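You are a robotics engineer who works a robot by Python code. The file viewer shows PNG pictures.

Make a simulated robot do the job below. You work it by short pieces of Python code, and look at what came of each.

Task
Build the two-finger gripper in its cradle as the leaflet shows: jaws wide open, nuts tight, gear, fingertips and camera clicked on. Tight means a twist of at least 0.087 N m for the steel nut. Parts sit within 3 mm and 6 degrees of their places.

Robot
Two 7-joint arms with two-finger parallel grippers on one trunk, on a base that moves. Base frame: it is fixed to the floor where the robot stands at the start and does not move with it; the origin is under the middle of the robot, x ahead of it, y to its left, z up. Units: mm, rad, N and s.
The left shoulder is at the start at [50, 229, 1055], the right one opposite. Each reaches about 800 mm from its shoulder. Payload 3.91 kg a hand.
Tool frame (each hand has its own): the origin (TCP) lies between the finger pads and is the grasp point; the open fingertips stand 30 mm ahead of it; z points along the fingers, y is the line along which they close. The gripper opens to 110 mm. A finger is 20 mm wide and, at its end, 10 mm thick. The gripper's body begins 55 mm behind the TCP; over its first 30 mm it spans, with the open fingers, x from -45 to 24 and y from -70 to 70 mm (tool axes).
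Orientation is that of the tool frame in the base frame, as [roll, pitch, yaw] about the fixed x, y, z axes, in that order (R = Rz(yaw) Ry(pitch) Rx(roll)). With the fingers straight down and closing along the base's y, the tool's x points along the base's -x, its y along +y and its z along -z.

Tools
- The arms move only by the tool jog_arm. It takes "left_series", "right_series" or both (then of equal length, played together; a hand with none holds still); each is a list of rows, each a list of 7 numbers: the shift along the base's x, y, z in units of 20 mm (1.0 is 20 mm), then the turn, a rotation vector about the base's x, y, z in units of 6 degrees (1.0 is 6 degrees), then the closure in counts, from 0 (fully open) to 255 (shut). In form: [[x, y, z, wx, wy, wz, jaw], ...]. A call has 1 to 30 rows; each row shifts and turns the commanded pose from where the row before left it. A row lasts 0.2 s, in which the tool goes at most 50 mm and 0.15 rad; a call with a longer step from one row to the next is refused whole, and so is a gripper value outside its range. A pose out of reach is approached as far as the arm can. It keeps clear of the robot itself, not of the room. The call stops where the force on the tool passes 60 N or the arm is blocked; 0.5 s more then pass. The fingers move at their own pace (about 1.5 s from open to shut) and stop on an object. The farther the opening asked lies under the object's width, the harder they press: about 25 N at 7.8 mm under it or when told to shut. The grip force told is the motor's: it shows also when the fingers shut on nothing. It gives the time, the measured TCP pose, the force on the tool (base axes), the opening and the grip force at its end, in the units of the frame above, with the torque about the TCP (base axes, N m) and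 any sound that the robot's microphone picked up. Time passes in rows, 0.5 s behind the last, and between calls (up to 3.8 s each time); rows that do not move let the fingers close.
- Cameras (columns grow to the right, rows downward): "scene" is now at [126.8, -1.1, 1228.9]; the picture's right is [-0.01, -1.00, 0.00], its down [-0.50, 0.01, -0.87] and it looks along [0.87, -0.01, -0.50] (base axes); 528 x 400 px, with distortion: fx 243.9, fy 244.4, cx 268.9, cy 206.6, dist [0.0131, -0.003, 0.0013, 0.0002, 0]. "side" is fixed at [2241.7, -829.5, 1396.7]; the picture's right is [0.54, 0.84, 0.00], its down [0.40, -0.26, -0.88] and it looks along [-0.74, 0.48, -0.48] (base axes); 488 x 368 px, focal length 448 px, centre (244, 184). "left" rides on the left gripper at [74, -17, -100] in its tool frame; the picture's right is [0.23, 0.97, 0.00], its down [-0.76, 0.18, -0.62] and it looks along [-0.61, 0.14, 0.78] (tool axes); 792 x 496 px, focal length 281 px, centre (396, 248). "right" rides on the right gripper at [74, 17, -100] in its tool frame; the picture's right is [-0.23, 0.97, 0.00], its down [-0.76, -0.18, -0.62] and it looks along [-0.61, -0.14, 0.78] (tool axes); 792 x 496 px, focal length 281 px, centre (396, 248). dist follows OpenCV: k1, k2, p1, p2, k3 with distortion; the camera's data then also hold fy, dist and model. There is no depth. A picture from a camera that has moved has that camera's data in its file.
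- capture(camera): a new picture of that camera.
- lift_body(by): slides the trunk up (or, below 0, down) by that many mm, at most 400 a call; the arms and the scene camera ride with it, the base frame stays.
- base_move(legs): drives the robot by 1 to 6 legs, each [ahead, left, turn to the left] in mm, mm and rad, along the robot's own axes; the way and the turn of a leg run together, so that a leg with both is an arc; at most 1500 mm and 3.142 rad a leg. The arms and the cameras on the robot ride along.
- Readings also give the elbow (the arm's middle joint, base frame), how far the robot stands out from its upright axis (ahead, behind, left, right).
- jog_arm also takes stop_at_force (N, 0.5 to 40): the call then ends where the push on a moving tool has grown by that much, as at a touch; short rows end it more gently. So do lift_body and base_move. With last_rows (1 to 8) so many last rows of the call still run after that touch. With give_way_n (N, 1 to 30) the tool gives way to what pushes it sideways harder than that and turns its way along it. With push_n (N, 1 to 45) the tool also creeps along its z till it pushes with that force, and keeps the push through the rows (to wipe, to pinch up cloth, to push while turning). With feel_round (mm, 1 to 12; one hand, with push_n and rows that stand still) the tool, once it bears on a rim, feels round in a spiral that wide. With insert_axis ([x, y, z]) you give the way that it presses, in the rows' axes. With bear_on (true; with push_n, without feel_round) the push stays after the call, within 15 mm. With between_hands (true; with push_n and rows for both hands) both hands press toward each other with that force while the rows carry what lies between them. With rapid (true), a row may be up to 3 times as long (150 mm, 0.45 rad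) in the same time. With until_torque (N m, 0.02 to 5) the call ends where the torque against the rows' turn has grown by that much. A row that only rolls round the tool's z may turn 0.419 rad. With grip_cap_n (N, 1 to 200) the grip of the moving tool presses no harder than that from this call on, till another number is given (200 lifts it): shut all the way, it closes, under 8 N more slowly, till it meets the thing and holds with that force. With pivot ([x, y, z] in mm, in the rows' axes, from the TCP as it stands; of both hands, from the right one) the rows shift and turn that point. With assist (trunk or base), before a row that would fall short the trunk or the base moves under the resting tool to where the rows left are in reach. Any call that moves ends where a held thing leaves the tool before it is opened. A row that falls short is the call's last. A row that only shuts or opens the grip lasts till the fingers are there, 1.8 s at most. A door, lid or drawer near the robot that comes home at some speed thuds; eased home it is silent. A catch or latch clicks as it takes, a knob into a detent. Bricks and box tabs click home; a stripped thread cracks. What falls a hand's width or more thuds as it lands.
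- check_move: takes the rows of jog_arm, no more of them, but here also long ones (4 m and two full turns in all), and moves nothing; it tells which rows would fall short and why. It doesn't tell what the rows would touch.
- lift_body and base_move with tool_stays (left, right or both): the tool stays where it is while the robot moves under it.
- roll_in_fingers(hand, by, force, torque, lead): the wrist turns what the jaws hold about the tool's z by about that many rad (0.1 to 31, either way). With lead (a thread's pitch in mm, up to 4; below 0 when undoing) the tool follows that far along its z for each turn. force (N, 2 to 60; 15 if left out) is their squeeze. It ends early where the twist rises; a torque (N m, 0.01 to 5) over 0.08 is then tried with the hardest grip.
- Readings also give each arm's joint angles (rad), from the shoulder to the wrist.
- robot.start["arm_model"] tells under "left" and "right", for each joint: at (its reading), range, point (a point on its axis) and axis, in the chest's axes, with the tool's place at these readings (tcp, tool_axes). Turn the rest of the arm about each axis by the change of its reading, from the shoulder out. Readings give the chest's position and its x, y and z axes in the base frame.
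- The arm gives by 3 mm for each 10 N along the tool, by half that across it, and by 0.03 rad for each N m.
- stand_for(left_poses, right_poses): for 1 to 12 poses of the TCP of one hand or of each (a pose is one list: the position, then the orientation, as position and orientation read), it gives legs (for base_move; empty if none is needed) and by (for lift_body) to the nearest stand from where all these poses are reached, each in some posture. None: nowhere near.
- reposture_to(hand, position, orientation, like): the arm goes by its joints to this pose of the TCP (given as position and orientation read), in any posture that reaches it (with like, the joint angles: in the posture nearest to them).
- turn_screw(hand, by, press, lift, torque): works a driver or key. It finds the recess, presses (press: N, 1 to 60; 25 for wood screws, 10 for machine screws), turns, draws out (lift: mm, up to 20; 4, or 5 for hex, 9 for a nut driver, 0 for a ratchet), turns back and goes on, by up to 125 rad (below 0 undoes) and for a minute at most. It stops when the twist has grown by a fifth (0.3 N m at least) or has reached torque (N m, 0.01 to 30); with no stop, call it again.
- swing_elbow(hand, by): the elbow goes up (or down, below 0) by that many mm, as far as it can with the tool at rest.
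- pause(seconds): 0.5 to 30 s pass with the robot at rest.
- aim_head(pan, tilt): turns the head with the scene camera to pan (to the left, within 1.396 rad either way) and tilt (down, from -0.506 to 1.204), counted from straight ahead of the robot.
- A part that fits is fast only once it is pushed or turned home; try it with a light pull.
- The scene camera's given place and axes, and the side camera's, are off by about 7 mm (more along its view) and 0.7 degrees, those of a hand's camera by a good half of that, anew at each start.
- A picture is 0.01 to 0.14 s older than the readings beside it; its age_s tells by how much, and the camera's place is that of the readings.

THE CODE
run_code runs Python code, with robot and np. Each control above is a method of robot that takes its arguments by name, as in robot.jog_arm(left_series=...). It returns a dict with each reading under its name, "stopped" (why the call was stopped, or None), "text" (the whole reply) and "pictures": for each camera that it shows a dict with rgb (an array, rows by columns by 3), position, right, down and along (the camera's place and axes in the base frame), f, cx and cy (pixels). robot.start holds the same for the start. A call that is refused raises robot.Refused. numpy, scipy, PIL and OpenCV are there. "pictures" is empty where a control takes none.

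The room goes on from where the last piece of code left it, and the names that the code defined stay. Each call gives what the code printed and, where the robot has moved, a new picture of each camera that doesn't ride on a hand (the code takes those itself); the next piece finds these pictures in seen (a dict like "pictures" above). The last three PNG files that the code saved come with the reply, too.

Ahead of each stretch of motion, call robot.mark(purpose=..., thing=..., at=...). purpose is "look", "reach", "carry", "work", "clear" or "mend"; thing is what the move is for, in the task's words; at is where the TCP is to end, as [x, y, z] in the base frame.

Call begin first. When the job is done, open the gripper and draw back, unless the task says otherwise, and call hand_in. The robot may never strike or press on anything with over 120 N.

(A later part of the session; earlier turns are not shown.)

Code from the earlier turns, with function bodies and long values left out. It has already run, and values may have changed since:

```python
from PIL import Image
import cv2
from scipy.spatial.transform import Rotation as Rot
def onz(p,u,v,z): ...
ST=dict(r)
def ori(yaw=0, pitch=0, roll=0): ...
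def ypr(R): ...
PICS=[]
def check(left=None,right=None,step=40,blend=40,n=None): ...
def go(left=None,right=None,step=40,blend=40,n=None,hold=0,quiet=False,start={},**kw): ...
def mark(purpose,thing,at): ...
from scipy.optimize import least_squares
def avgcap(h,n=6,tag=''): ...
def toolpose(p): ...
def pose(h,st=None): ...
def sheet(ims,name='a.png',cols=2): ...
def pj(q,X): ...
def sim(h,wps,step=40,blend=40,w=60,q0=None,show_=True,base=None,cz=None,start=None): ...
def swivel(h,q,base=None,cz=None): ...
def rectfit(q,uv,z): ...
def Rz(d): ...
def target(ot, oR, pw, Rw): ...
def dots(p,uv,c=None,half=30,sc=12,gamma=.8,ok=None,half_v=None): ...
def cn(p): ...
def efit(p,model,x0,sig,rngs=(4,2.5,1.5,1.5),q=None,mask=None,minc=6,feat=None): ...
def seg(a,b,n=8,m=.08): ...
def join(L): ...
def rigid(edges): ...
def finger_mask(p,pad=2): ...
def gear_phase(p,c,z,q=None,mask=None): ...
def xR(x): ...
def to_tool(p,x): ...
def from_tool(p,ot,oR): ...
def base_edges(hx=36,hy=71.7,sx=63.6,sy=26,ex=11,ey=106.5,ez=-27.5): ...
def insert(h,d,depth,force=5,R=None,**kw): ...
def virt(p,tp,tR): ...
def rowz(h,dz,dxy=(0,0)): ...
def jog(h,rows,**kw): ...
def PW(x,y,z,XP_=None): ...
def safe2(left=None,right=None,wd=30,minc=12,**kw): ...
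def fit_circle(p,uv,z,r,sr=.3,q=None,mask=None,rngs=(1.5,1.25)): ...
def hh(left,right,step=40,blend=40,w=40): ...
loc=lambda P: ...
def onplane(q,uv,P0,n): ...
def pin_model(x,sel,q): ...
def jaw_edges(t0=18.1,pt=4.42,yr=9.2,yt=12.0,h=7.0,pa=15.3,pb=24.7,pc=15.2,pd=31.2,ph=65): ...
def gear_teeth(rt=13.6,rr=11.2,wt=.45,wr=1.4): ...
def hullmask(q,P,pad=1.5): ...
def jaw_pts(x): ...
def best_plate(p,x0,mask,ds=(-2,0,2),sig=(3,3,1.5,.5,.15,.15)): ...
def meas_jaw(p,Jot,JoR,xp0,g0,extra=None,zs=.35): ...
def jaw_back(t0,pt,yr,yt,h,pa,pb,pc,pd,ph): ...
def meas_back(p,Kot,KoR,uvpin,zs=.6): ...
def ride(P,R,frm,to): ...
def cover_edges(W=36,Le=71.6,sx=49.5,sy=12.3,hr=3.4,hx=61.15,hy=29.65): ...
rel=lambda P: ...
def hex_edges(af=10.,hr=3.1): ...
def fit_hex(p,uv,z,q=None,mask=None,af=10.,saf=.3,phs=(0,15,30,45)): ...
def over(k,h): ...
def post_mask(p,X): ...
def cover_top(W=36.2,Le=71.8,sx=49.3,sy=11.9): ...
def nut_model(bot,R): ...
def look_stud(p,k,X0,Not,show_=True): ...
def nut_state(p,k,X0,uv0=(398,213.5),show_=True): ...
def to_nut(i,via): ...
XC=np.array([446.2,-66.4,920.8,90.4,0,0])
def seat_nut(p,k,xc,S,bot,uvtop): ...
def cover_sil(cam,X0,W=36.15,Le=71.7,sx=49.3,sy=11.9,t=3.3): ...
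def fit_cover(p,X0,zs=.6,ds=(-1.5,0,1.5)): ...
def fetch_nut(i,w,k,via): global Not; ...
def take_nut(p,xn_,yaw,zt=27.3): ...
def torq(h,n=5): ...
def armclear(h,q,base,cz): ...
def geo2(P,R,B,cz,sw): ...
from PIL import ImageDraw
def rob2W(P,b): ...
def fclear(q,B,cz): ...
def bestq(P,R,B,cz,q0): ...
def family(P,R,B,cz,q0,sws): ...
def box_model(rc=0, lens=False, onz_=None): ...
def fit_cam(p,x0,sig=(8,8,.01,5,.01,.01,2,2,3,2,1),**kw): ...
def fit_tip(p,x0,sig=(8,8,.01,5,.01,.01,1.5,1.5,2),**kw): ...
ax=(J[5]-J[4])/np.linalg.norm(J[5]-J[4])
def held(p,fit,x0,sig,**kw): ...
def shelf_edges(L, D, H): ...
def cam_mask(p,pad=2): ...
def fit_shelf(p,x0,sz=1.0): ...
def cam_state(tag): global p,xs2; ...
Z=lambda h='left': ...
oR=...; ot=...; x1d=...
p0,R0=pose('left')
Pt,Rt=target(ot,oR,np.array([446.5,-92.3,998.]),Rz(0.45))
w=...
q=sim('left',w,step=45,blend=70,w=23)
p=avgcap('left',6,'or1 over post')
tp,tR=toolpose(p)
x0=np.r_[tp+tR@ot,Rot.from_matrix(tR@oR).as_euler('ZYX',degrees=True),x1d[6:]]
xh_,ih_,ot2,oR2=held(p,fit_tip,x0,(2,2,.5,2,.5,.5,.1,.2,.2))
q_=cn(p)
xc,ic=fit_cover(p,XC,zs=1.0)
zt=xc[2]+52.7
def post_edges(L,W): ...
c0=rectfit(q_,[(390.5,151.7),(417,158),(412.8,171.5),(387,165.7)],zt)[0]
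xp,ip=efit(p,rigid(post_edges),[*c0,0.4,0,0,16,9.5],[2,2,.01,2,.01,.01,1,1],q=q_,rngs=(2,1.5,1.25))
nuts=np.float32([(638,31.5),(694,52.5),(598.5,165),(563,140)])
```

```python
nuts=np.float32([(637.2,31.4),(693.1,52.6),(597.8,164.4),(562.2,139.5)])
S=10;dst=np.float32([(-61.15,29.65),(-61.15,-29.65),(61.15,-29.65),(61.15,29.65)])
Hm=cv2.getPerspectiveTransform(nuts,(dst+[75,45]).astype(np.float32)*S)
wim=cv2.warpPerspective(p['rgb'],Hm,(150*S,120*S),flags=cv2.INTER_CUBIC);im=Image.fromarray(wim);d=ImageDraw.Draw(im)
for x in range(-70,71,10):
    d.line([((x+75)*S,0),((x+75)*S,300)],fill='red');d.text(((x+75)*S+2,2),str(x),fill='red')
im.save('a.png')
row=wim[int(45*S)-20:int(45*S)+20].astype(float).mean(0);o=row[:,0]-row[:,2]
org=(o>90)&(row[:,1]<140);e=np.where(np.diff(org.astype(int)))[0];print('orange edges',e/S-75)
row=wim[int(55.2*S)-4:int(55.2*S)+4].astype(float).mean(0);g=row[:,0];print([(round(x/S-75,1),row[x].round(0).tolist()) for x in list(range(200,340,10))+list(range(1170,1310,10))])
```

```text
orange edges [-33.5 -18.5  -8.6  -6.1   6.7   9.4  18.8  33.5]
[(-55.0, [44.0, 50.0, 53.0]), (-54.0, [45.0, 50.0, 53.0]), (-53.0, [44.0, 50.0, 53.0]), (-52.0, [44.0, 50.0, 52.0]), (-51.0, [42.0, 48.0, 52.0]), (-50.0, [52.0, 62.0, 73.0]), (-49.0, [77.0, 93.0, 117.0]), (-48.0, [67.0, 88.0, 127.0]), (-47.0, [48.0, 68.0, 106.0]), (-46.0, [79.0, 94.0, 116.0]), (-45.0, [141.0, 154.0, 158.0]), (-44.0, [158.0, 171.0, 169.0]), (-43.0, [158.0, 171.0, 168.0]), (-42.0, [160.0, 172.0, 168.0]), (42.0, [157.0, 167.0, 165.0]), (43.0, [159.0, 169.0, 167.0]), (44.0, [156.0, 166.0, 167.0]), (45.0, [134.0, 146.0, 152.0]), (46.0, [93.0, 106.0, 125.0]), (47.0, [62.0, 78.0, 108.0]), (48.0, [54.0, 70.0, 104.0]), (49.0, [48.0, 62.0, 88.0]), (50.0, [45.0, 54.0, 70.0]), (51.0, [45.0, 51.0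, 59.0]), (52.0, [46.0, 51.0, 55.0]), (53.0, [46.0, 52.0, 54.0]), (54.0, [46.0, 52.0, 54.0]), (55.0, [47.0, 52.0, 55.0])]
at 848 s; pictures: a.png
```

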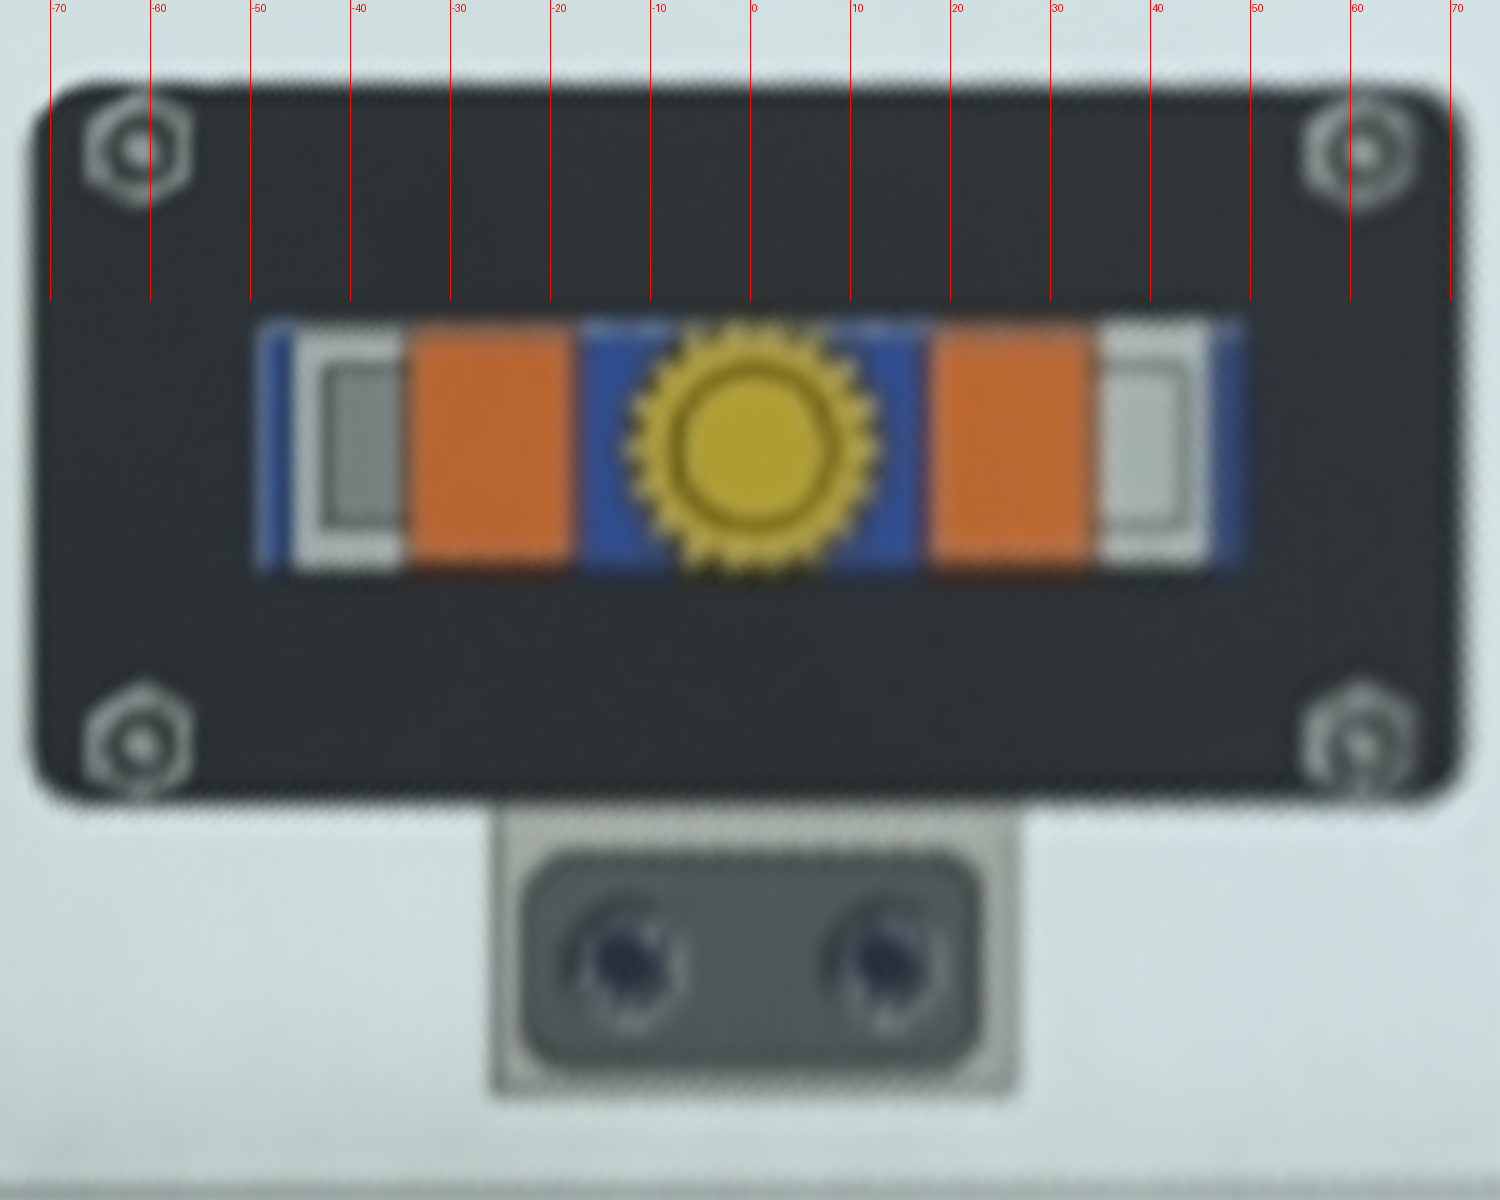

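```python
POSTR=Rz(90-xc[3])@(xp[:3]-xc[:3])
cb=tp+tR@ot;d=xp[:3]-cb;print(d)
Pt,Rt=target(ot,oR,cb,Rz(0.45))
r=insert('left',d[:2]+[0,0.3],-d[2]-3.5,force=3,R=Rt)
p=avgcap('left',6,'or1 over post 2');q_=cn(p);tp,tR=toolpose(p)
def tip_mask(p,pad=2):
    tp,tR=toolpose(p);P=np.array([(a*11.3,b*8.2,h) for a in(-1,1) for b in(-1,1) for h in(0,21.8)])@(tR@oR).T+tp+tR@ot
    m1=hullmask(cn(p),P,pad);m2=finger_mask(p,pad);return lambda U:m1(U)&m2(U)
def cover2(p,X0,zs=1.0):
    tm=tip_mask(p,2.5);pm=post_mask(p,X0);out=[];E=cover_sil(cn(p)['position'],X0)
    for dx in(-1.5,0,1.5):
        for dy in(-1.5,0,1.5):
            x,i=efit(p,rigid(lambda:E),X0+[dx,dy,0,0,0,0],[2,2,zs,.4,.1,.1],q=cn(p),rngs=(2,1.5,1.25),mask=lambda U:tm(U)&pm(U),minc=4);out.append((i['n']-60*i['mad'],x,i))
    out.sort(key=lambda o:-o[0]);return out[0][1],out[0][2]
xc2,ic=cover2(p,np.r_[xc[:4],0,0]);print('cover',xc2.round(2),ic['n'],ic['mad'])
pt=xc2[:3]+Rz(xc2[3]-90)@POSTR;cb=tp+tR@ot;print('post top',pt.round(2),'tip bottom',cb.round(2),'diff',(pt-cb).round(2),Rot.from_matrix(tR@oR).as_euler('ZYX',degrees=True).round(2))
PP=np.array([(a*8.05,b*4.5,z) for a in(-1,1) for b in(-1,1) for z in np.linspace(-19,0,6)])@Rz(xc2[3]-90).T+pt
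sheet([dots(p,np.vstack([ic['uv'],pj(q_,PP)]),c=(402,165),half=70,sc=11,ok=np.r_[ic['ok'],np.ones(len(PP),bool)],gamma=.9)])
```

```text
[ -0.1    2.07 -24.72]
left pos [ 447.1  -86.5 1016.1] ypr [-90.16  10.37  -0.26] F [-0.6  0.4  1. ] T [-0.03  0.02  0.02] w 22.7 gf 25.6 elb [ 565.  132. 1407.] q [-0.733, 2.206, 0.192, 2.08, -1.574, 0.674, -2.354]
t 849.8 stopped None base [ 77.66 280.76  -1.49] chest z 1280.8 {"left joints allow a turn about the tool's z of": [0.524, -5.411]}
went [ -1.38   0.8  -19.02] [-90.18  10.39  -0.33]
cover [444.27 -66.58 918.84  90.41   0.01  -0.  ] 69 0.1
post top [444.79 -92.1  971.53] tip bottom [444.77 -92.34 976.78] diff [ 0.02  0.25 -5.25] [ 0.02  0.23 -0.28]
at 850 s; pictures: scene, side, a.png
```

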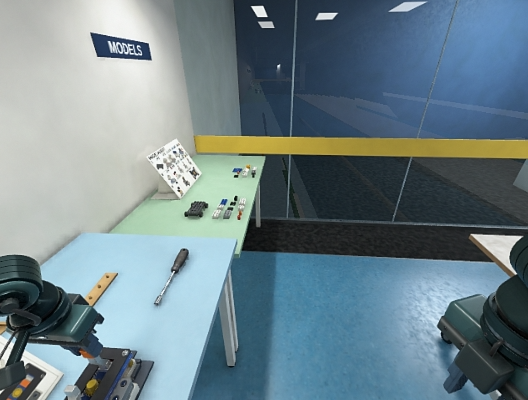

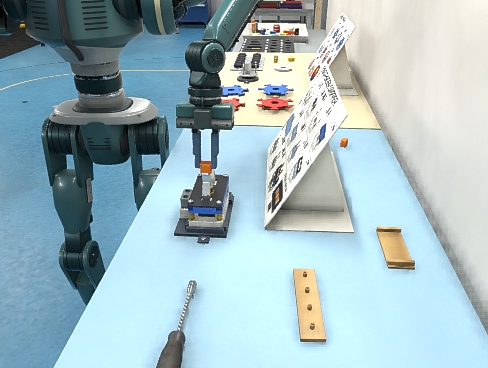

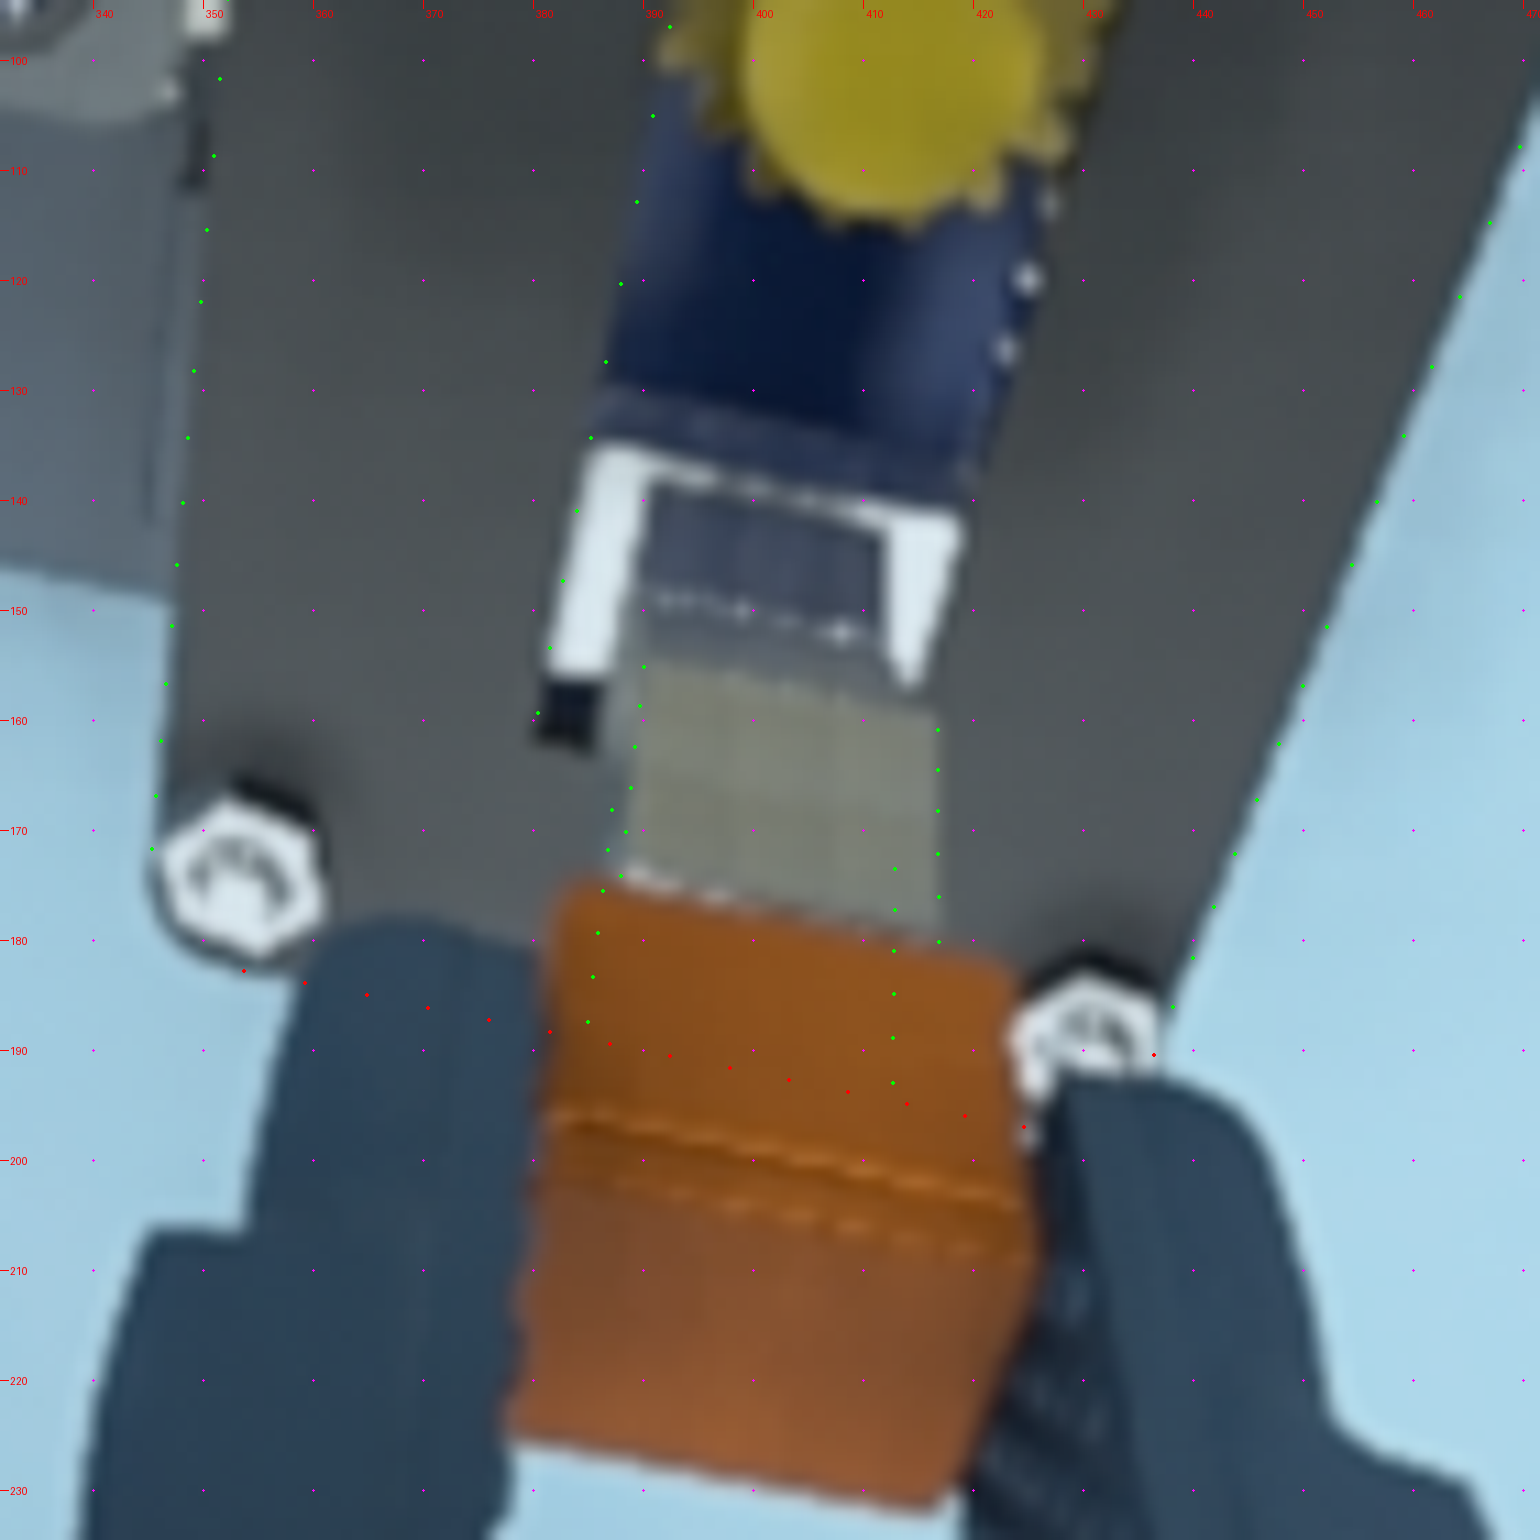

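```python
mark('work','fingertip',pose('left')[0]+[0,0,-23.7])
r=insert('left',(0,0.3),25,force=5)
def tip_state(tag,POST):
    global p,xc2
    p=avgcap('left',6,tag);q_=cn(p);tp,tR=toolpose(p)
    x0=np.r_[tp+tR@ot,Rot.from_matrix(tR@oR).as_euler('ZYX',degrees=True),x1d[6:]]
    xh_,ih_,ot2,oR2=held(p,fit_tip,x0,(2,2,.5,2,.5,.5,.1,.1,.1))
    xc2,ic=cover2(p,np.r_[xc2[:4],0,0]);pt=xc2[:3]+Rz(xc2[3]-90)@POST
    print('cover',xc2.round(2),ic['n'],ic['mad'],'post top - tip bottom',(pt-xh_[:3]).round(2))
    sheet([dots(p,np.vstack([ic['uv'],ih_['uv']]),c=(402,180),half=65,sc=10,ok=np.r_[ic['ok'],ih_['ok']],gamma=.9)])
tip_state('or1 on post',POSTR)
```

```text
left pos [ 446.5  -86.1 1011. ] ypr [-90.16  10.37  -0.26] F [-0.3  0.3  1.6] T [0.02 0.   0.01] w 22.7 gf 25.0 elb [ 567.  130. 1408.] q [-0.747, 2.208, 0.194, 2.077, -1.588, 0.663, -2.344]
t 851.3 stopped stopped in row 5 (left hand): the force on the tool changed by as much as was asked; the commanded pose now lies on the row's line, as far along as the tool got base [ 77.66 280.76  -1.49] chest z 1280.7 {"left joints allow a turn about the tool's z of": [0.524, -5.236], 'stopped in row 5 (left hand)': "the force on the tool changed by as much as was asked; the commanded pose now lies on the row's line, as far along as the tool got"}
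went [ 0.69 -0.09 -5.05] [-90.13  10.28  -0.25]
fit [445.52 -92.27 971.91  -0.12   0.41  -0.94  22.39  16.07  21.84] 35 56 0.2 in tool [ 2.12 -0.26 39.39]
cover [445.08 -68.07 918.37  90.55  -0.    -0.01] 67 0.08 post top - tip bottom [ 0.14 -1.32 -0.84]
at 851 s; pictures: scene, side, a.png
```

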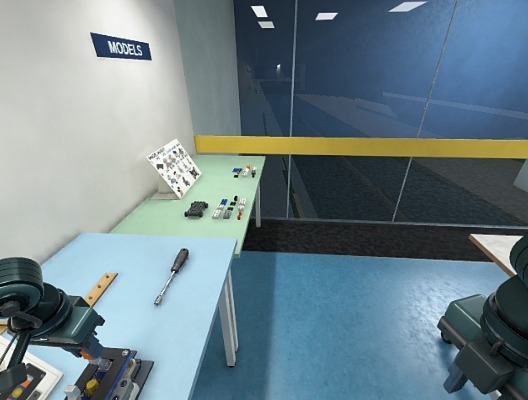

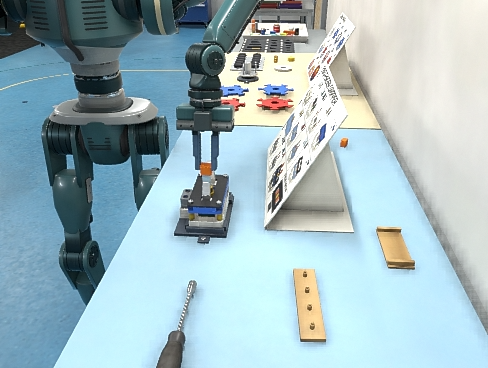

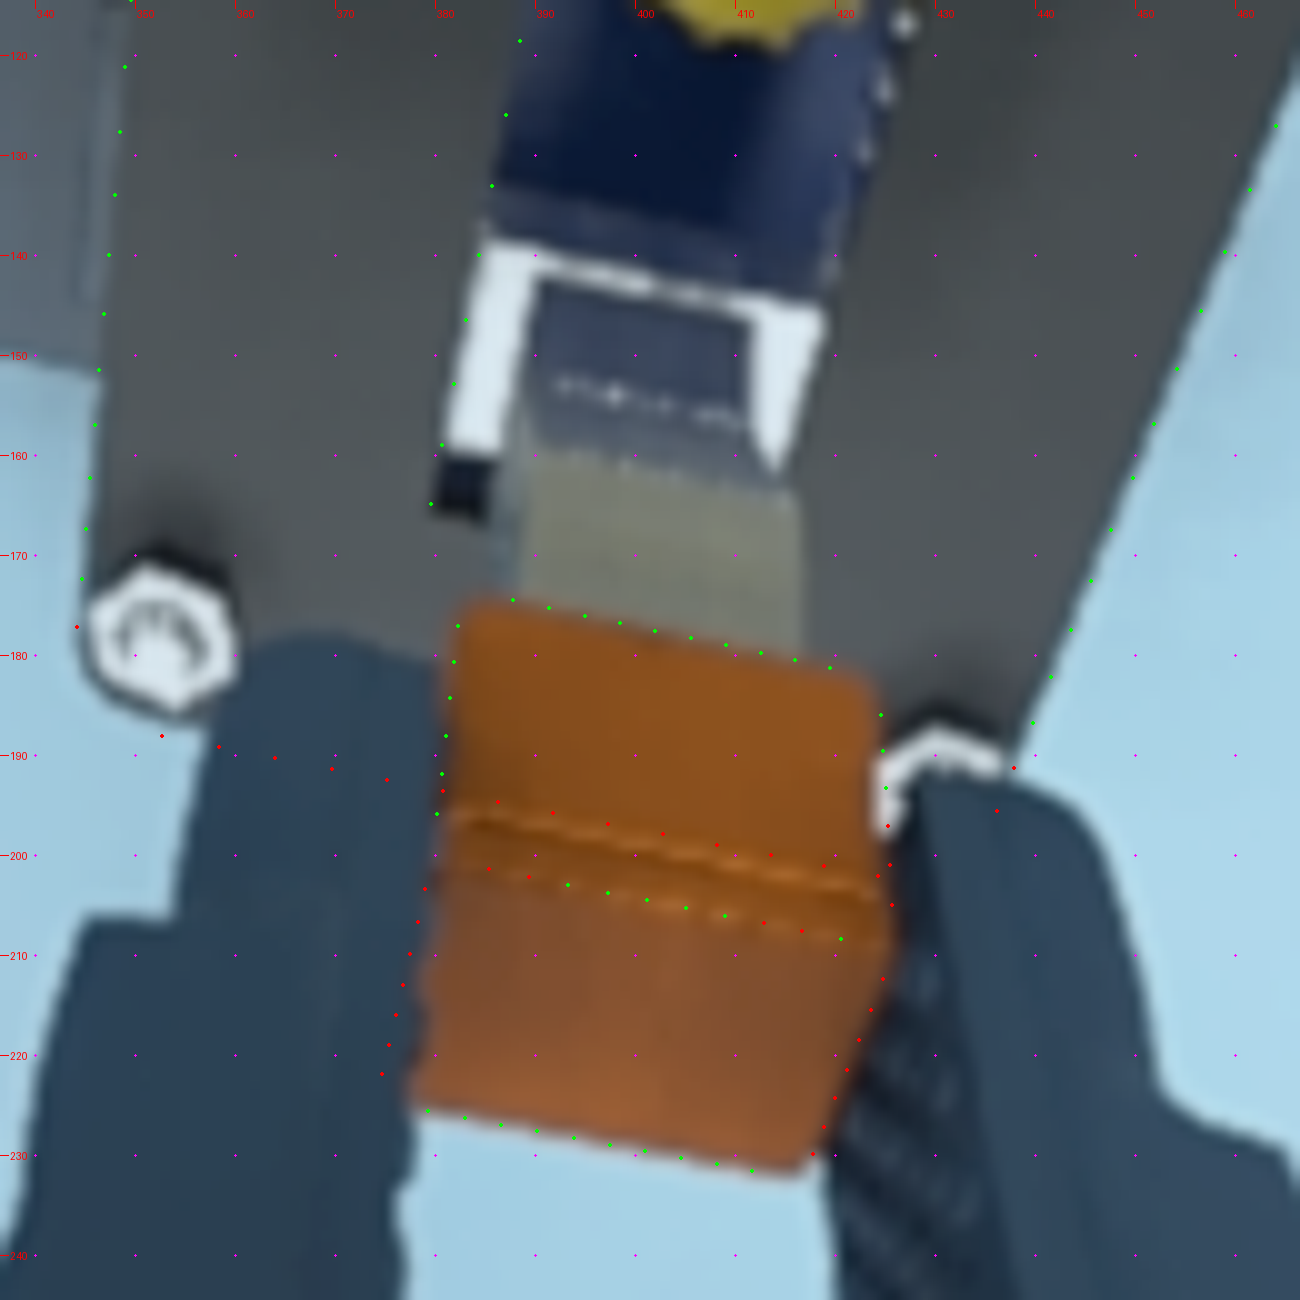

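```python
def byt(t): return [x for x in PICS if x['tag']==t][-1]
pA,pB,pC=byt('or1 over post'),byt('or1 over post 2'),byt('or1 on post')
def face_edges(H,Wd):
    # origin: middle of the post's top; near face at +y
    y=4.44;return join([seg((-8,y,-H),(8,y,-H),12,.15),seg((-Wd/2,y,-H),(-Wd/2,y,-6),6,.1),seg((Wd/2,y,-H),(Wd/2,y,-6),6,.1)])
xA,iA=efit(pA,rigid(face_edges),[*xp[:4],0,0,19.5,16.17],[.01,.01,.01,.01,.01,.01,2,.01],q=cn(pA),rngs=(2,1.5,1.25),minc=3);print(xA.round(2),iA['n'],iA['mad'])
ims=[dots(pA,iA['uv'],half=25,sc=12,ok=iA['ok'])]
for P_,dz in((pB,-5.05),(pC,0)):
    tp,tR=toolpose(P_);cb=tp+tR@ot
    x_,i_=efit(P_,rigid(face_edges),[cb[0],cb[1],cb[2]+dz,.4,0,0,xA[6],16.17],[2,2,.01,.3,.01,.01,.01,.2],q=cn(P_),rngs=(2.5,1.5,1.25),minc=3);print(x_.round(2),i_['n'],i_['mad'],'post - tip',(x_[:3]-cb).round(2))
    ims.append(dots(P_,i_['uv'],half=25,sc=12,ok=i_['ok']))
sheet(ims,cols=3)
```

```text
[446.44 -90.59 971.01   0.42   0.     0.    21.6   16.17] 22 0.24
[444.88 -92.66 971.73   0.4   -0.    -0.    21.6   16.2 ] 22 0.11 post - tip [ 0.11 -0.32 -5.05]
[445.67 -92.59 971.72   0.36  -0.     0.    21.6   16.05] 23 0.14 post - tip [ 0.15 -0.23 -0.  ]
at 851 s; pictures: a.png
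```

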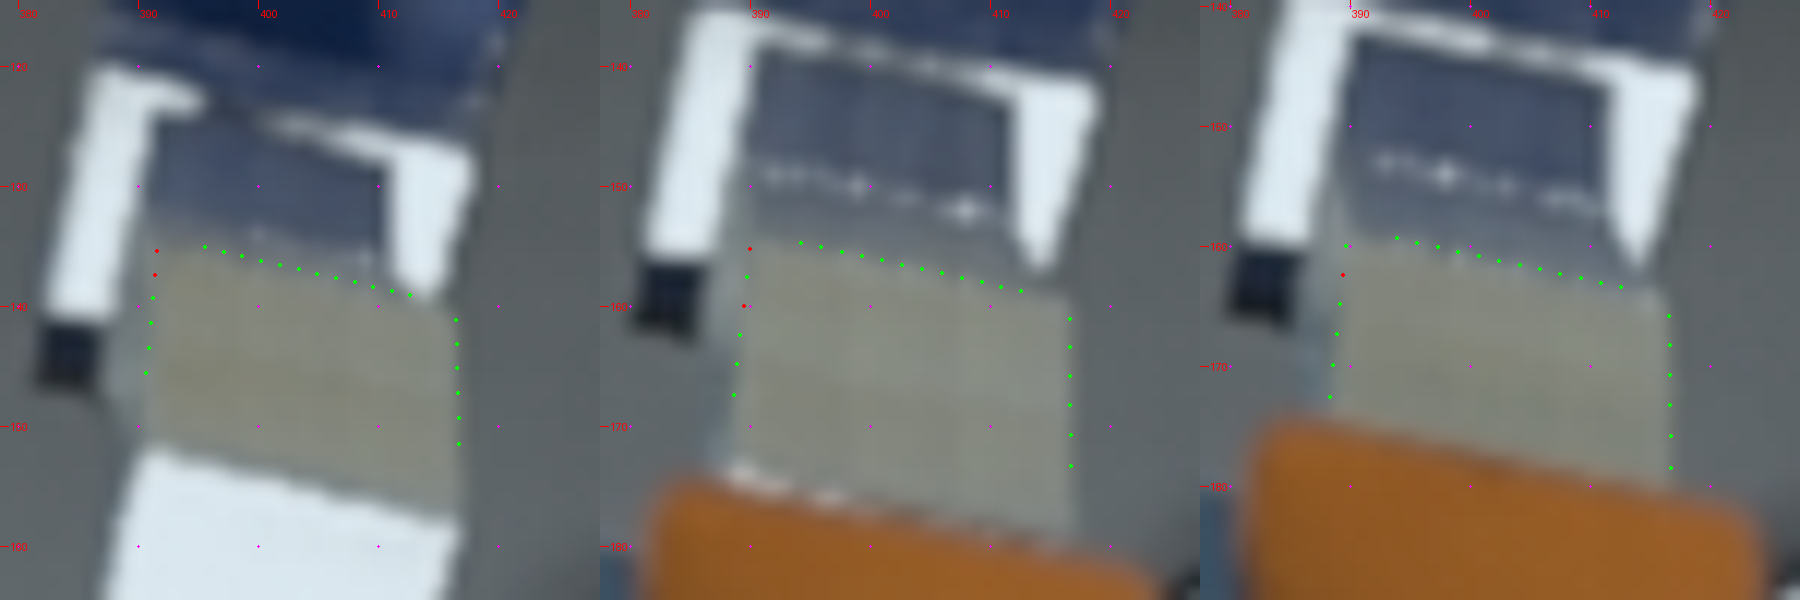

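```python
z0=pose('left')[0]
rows=[rowz('left',0.7,(0.1,-0.2)),rowz('left',0,(0,-0.45))]+[rowz('left',-1.0)]*3+[rowz('left',-3.0)]*6
r=jog('left',rows,stop_at_force=4);print('went',(pose('left')[0]-z0).round(2))
def post_fit(P_,dz):
    tp,tR=toolpose(P_);cb=tp+tR@ot
    x_,i_=efit(P_,rigid(face_edges),[cb[0],cb[1],cb[2]+dz,.4,0,0,xA[6],16.1],[2,2,.01,.3,.01,.01,.01,.2],q=cn(P_),rngs=(2.5,1.5,1.25),minc=3);print(x_.round(2),i_['n'],i_['mad'],'post - tip',(x_[:3]-cb).round(2));return x_,i_
tip_state('or1 on post 2',POSTR)
if z0[2]-pose('left')[0][2]<3: post_fit(p,0)
```

```text
left pos [ 446.8  -85.8 1010.7] ypr [-90.16  10.37  -0.26] F [0.5 0.4 0.7] T [-0.   -0.01  0.03] w 22.7 gf 25.3 elb [ 567.  130. 1408.] q [-0.747, 2.208, 0.192, 2.079, -1.588, 0.663, -2.344]
t 852.9 stopped stopped in row 5 (left hand): the force on the tool changed by as much as was asked; the commanded pose now lies on the row's line, as far along as the tool got base [ 77.66 280.76  -1.49] chest z 1280.7 {"left joints allow a turn about the tool's z of": [0.524, -5.236], 'stopped in row 5 (left hand)': "the force on the tool changed by as much as was asked; the commanded pose now lies on the row's line, as far along as the tool got"}
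went [ 0.33  0.27 -0.23]
fit [445.86 -92.01 971.64   0.12   0.45  -0.84  22.39  16.06  21.84] 36 56 0.22 in tool [ 2.1  -0.26 39.44]
cover [445.11 -67.84 918.44  90.49  -0.    -0.01] 70 0.1 post top - tip bottom [-0.18 -1.35 -0.5 ]
[446.03 -92.83 971.49   0.38  -0.    -0.    21.6   16.13] 23 0.19 post - tip [ 0.18 -0.77  0.  ]
at 853 s; pictures: scene, side, a.png
```

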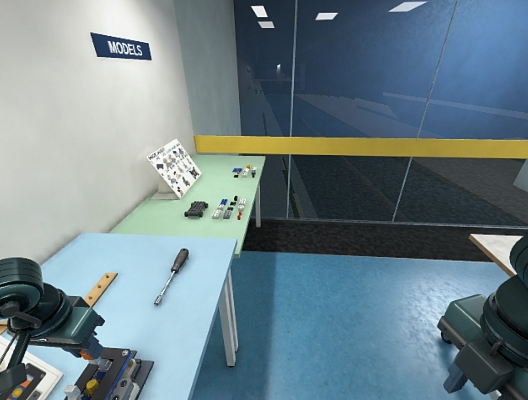

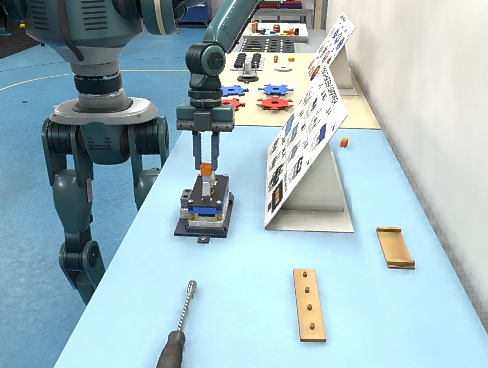

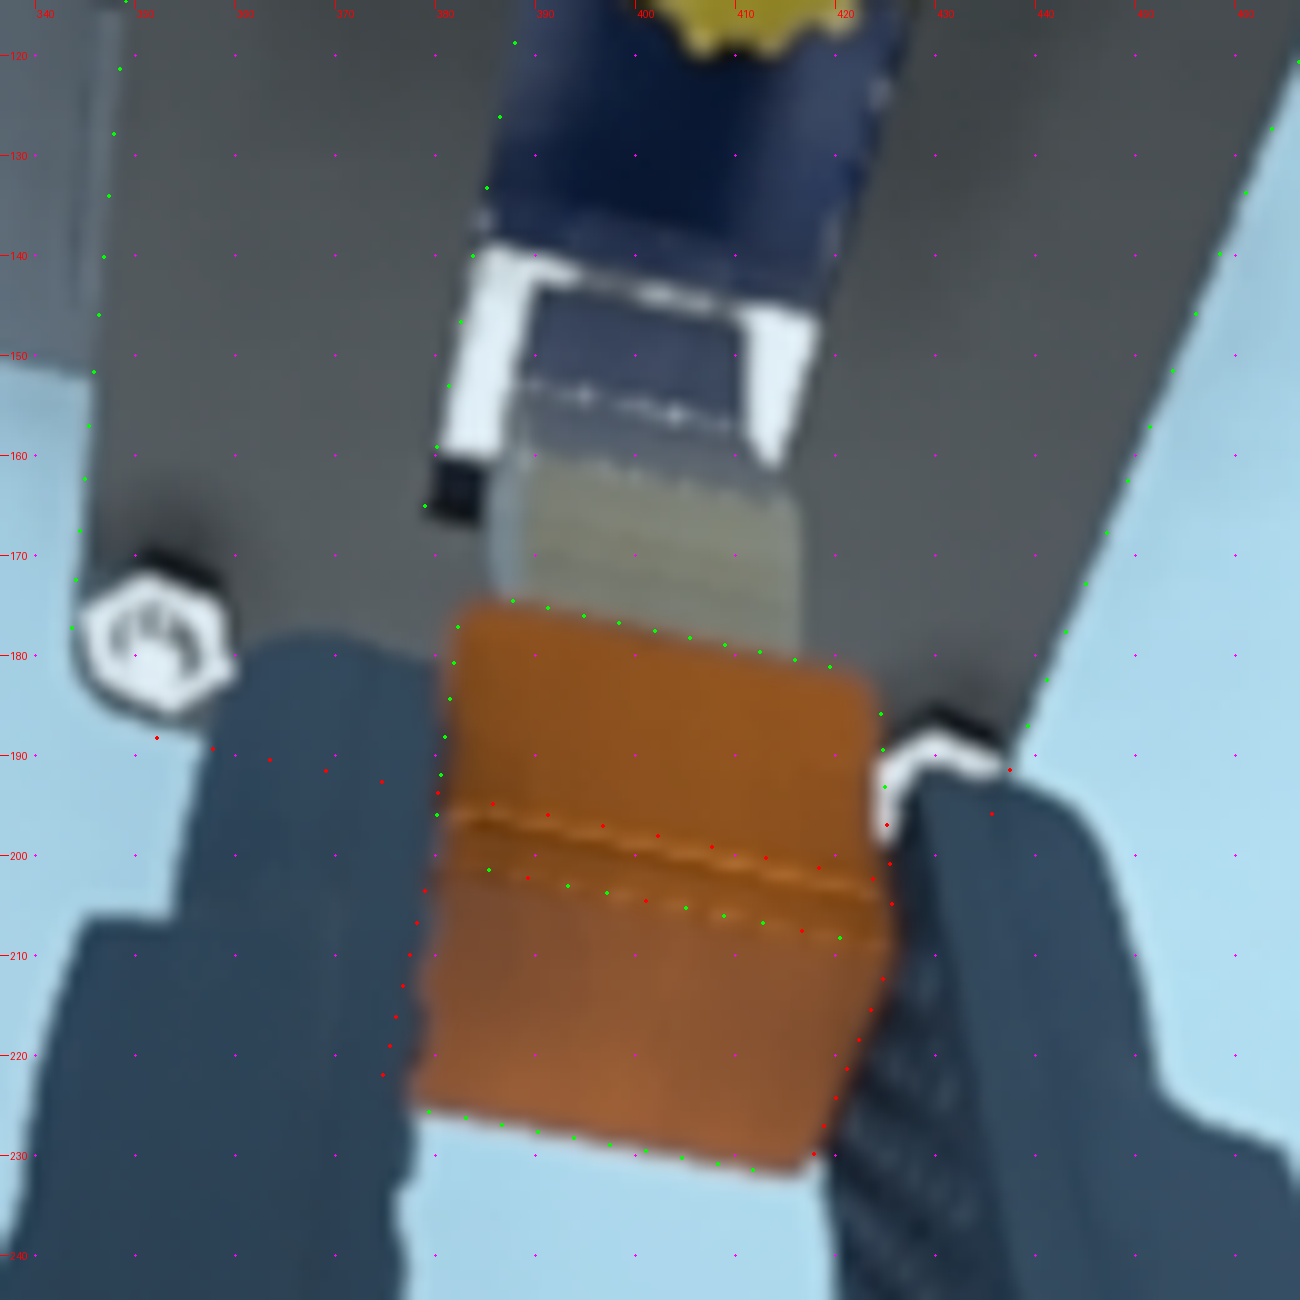

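```python
z0=pose('left')[0]
rows=[rowz('left',-0.1,(0.03,-0.45))]*3+[Z(),Z()]
r=jog('left',rows);print('went',(pose('left')[0]-z0).round(2))
p=avgcap('left',6,'or1 slid');x_,i_=post_fit(p,z0[2]-pose('left')[0][2])
```

```text
left pos [ 447.9  -87.4 1012.7] ypr [-90.16  10.37  -0.26] F [0.3 0.2 0.3] T [ 0.01 -0.01  0.03] w 22.7 gf 25.2 elb [ 568.  130. 1407.] q [-0.75, 2.208, 0.195, 2.072, -1.583, 0.663, -2.349]
t 853.9 stopped None base [ 77.66 280.76  -1.49] chest z 1280.8 {'left_mean force': [-0.34, 0.39, 0.15], 'right_mean force': [0.0, 0.26, -0.09], "left joints allow a turn about the tool's z of": [0.524, -5.236]}
went [ 0.43 -0.84  0.81]
[446.72 -93.82 971.49   0.41   0.    -0.    21.6   15.97] 24 0.17 post - tip [ 0.39 -0.88 -0.81]
at 854 s; pictures: scene, side
```

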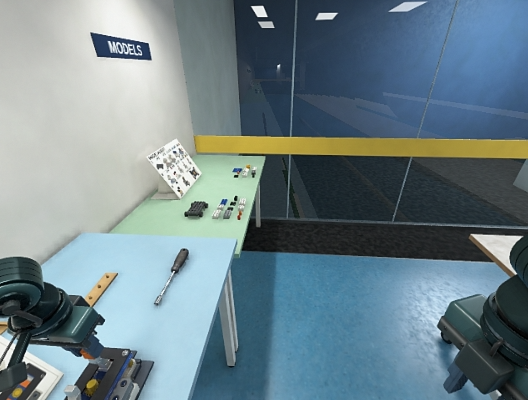

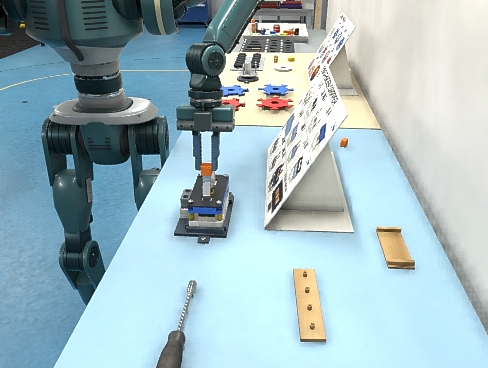

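```python
def relmove(pa,pb,feats,win=15):
    # translation of the tool from pa to pb (W axes), from tracked features (u,v,z)
    ga,gb=[cv2.cvtColor(x['rgb'],cv2.COLOR_RGB2GRAY) for x in(pa,pb)];qa=cn(pa)
    uv=np.float32([f[:2] for f in feats]);P=np.array([onz(qa,*f) for f in feats])
    nb,st,err=cv2.calcOpticalFlowPyrLK(ga,gb,uv.reshape(-1,1,2),None,winSize=(win,win),maxLevel=2,criteria=(3,50,.001));nb=nb.reshape(-1,2)
    tpa,tRa=toolpose(pa);tpb,tRb=toolpose(pb)
    def res(x,full=False):
        Rr=Rot.from_rotvec(np.radians(x[3:])).as_matrix();Q=(P-tpa-x[:3])@Rr+tpa
        e=(pj(qa,Q)-nb).ravel()
        return np.r_[e/.15,(x[3:]-np.degrees(Rot.from_matrix(tRb@tRa.T).as_rotvec()))/.07]
    s_=least_squares(res,np.zeros(6),loss='soft_l1');return s_.x,(res(s_.x)[:-3]*.15).reshape(-1,2)
q_=cn(pC);tp,tR=toolpose(pC)
Image.fromarray(pC['rgb'][:260,260:540]).resize((1400,1300),Image.BICUBIC).save('a.png')
print(pj(q_,np.array([[445.7,-39,971.7]])))
```

```text
[[430.98  86.02]]
at 854 s; pictures: a.png
```

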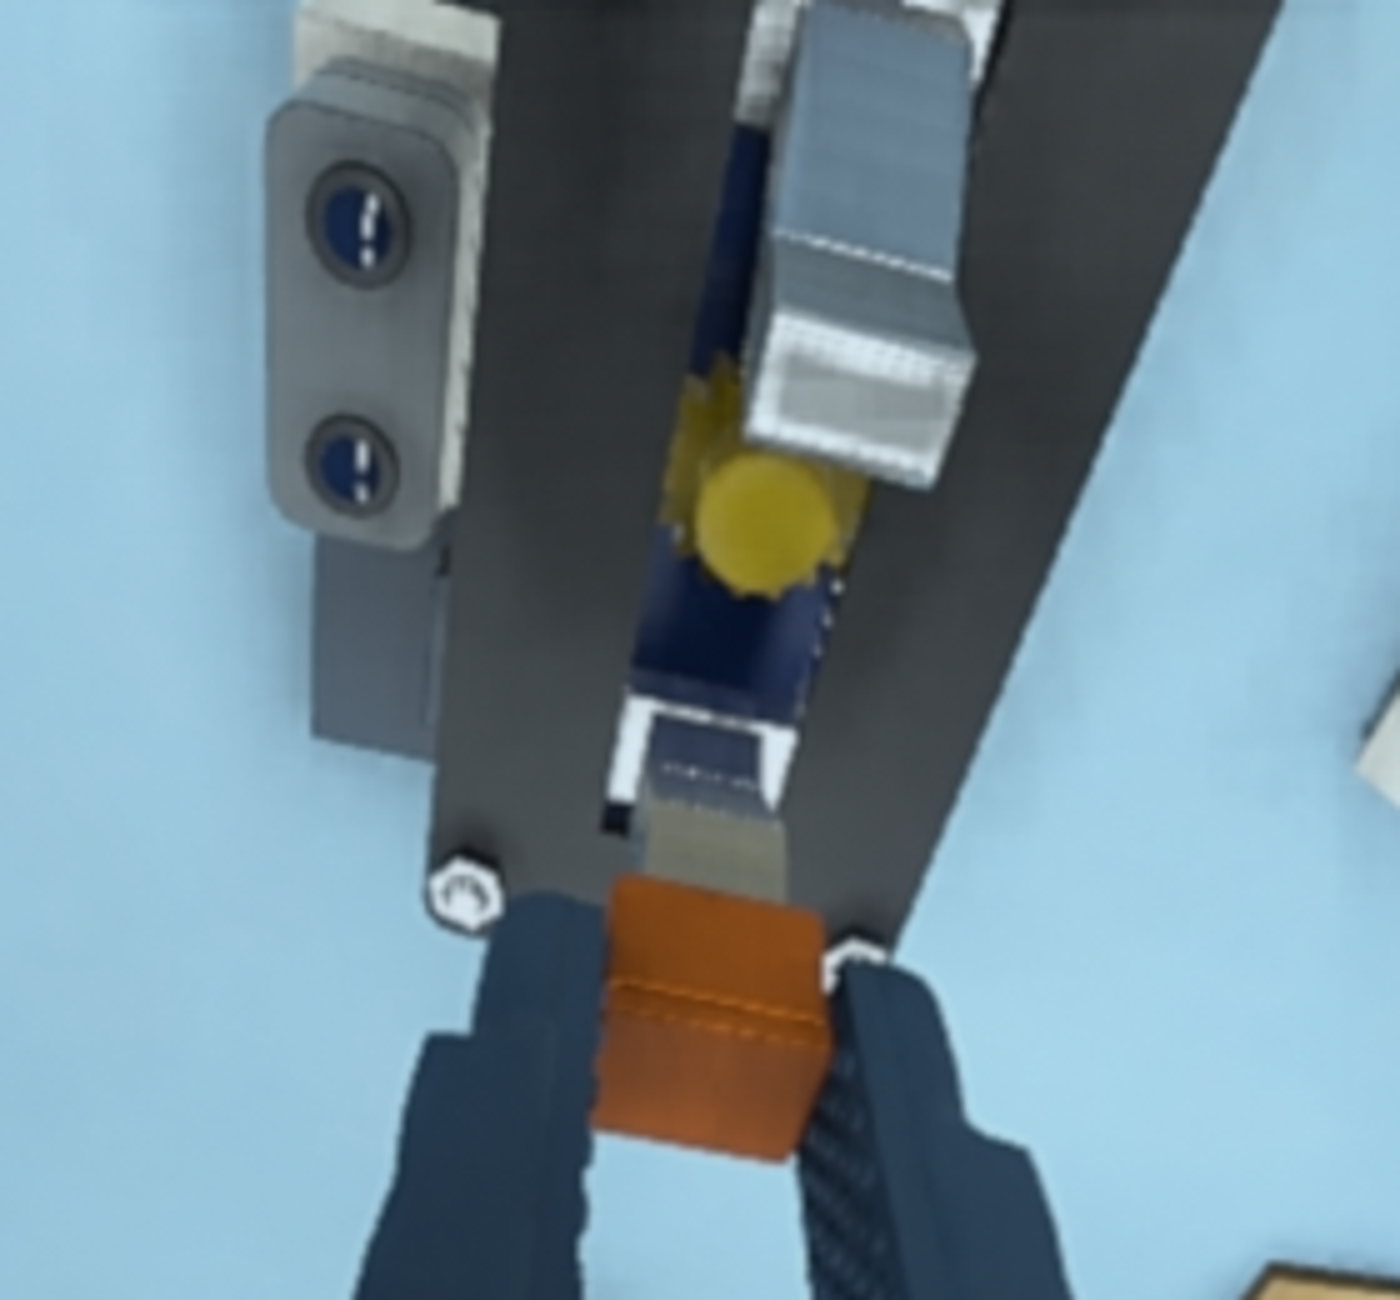

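```python
zt=(tp+tR@ot)[2]
c0=rectfit(q_,[(414,62),(454.5,70.5),(446,97.5),(408.5,87.5)],zt);print(c0)
xl,il=efit(pC,rigid(post_edges),[*c0[0],0.4,0,0,16,9.8],[2,2,.01,2,.01,.01,1,1],q=q_,rngs=(1.5,1.25));print('left post',xl.round(2),il['n'],il['mad'])
feats=[(331.5,44.5,905),(330,93,905),(353,178,923),(322.5,147,853),(413,112,928),(410,87,zt),(446,96,zt),(453,71,zt),(382,162,918.5),(385,140,918),(417,146,918),(320,20,882),(349,101,882)]
pD,pE=byt('or1 on post 2'),byt('or1 slid')
for nm,P_ in(('B',pB),('D',pD),('E',pE)):
    x,e=relmove(pC,P_,feats);print(nm,x.round(2),np.abs(e).max(1).round(1))
sheet([dots(pC,il['uv'],half=30,sc=14),dots(pE,i_['uv'],half=30,sc=14)])
```

```text
(array([444.93, -36.87, 971.72]), np.float64(16.0), np.float64(9.6), np.float64(1.4), np.float64(-88.6))
left post [444.97 -36.75 971.72  -0.62  -0.     0.    15.99   8.82] 32 0.11
B [ 0.15 -0.44  4.   -0.06  0.09  0.06] [0.1 0.2 0.1 0.1 0.1 0.1 0.5 0.1 0.2 0.1 0.  0.1 0.3]
D [ 0.36  0.26 -0.34  0.04  0.09  0.05] [0.5 0.4 0.  0.2 0.4 0.1 0.1 0.1 0.1 0.2 0.1 0.3 0.3]
E [ 0.93 -1.13 -0.58 -0.04  0.09  0.02] [0.2 0.2 0.2 0.1 0.3 0.1 0.5 0.1 0.9 1.3 1.4 0.2 0.6]
at 854 s; pictures: a.png
```

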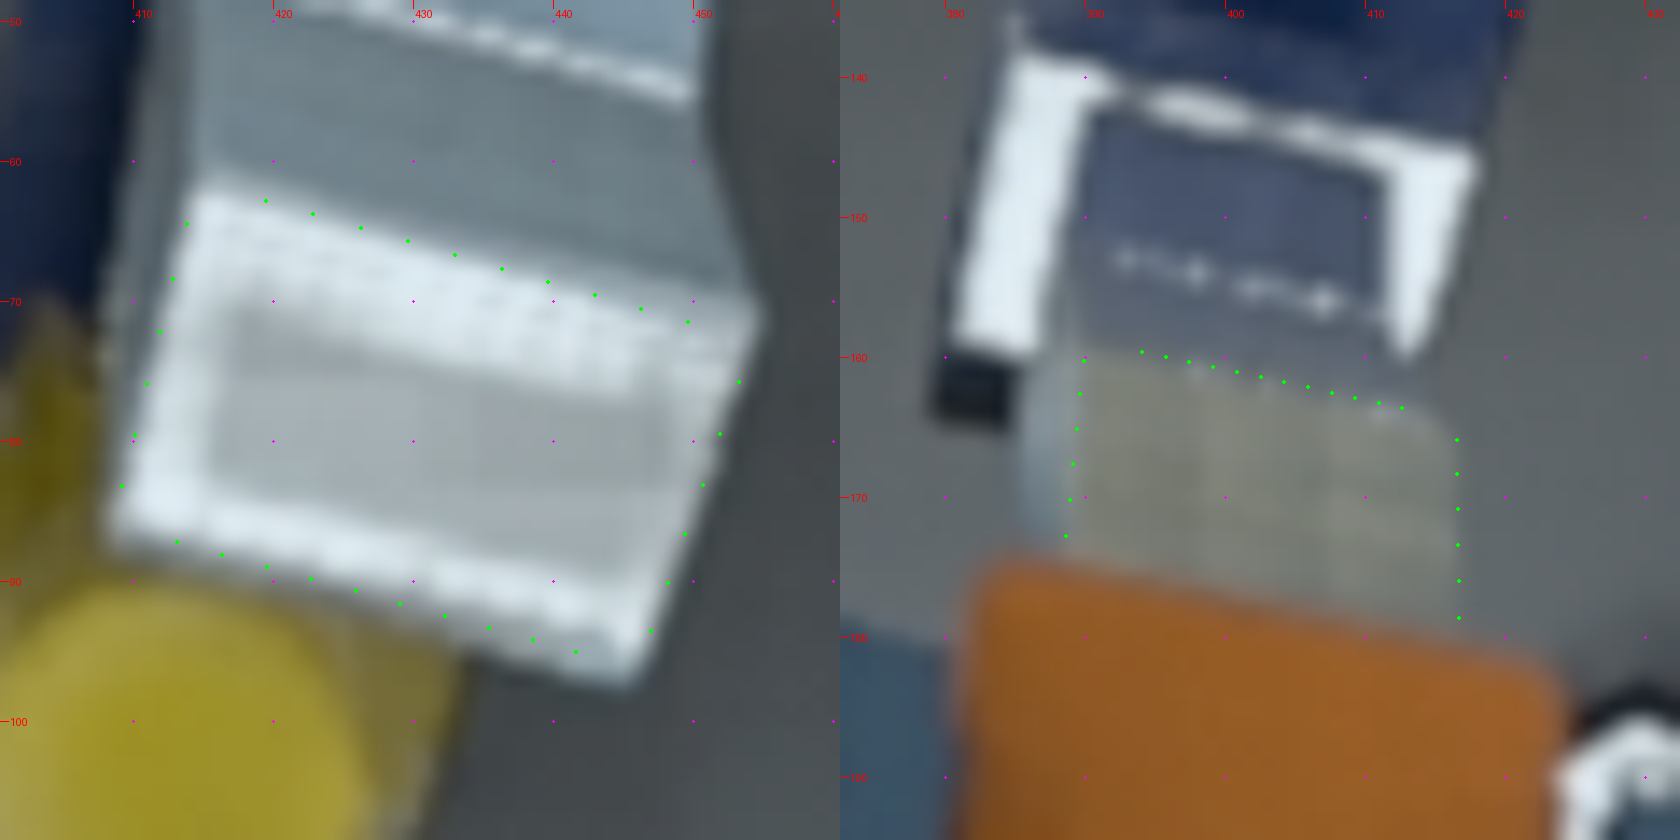

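```python
from scipy.ndimage import map_coordinates
def prof(P_,x0,z,ys,xs=np.linspace(-6,6,25)):
    q=cn(P_);out=[]
    for y in ys:
        uv=pj(q,np.c_[x0+xs,np.full(len(xs),y)+xs*0.005,np.full(len(xs),z)]);out.append([map_coordinates(P_['rgb'][...,c].astype(float),[uv[:,1],uv[:,0]],order=3).mean() for c in range(3)])
    return np.array(out)
import matplotlib;matplotlib.use('Agg');import matplotlib.pyplot as plt
fig,ax=plt.subplots(3,1,figsize=(14,12))
for a,(nm,P_,dz) in zip(ax,(('A',pA,None),('B',pB,-4.25),('C',pC,0))):
    tp,tR=toolpose(P_);cb=tp+tR@ot;z=971.0 if dz is None else cb[2]+dz;ys=np.arange(-10,26,.1);y0=xp[1] if dz is None else cb[1]
    pr=prof(P_,cb[0],z,y0+ys)
    for c,col in enumerate('rgb'): a.plot(ys,pr[:,c],col)
    a.set_xticks(np.arange(-10,26,1));a.grid();a.set_title(nm+' cam %s z %.1f y0 %.1f'%(cn(P_)['position'].round(1),z,y0))
plt.tight_layout();plt.savefig('a.png',dpi=100);plt.close()
```

```text
Traceback (most recent call last):
  File "code242", line 7, in <module>
    import matplotlib;matplotlib.use('Agg');import matplotlib.pyplot as plt
    ^^^^^^^^^^^^^^^^^
ModuleNotFoundError: No module named 'matplotlib'
at 854 s; pictures: none, as the robot has not moved
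```

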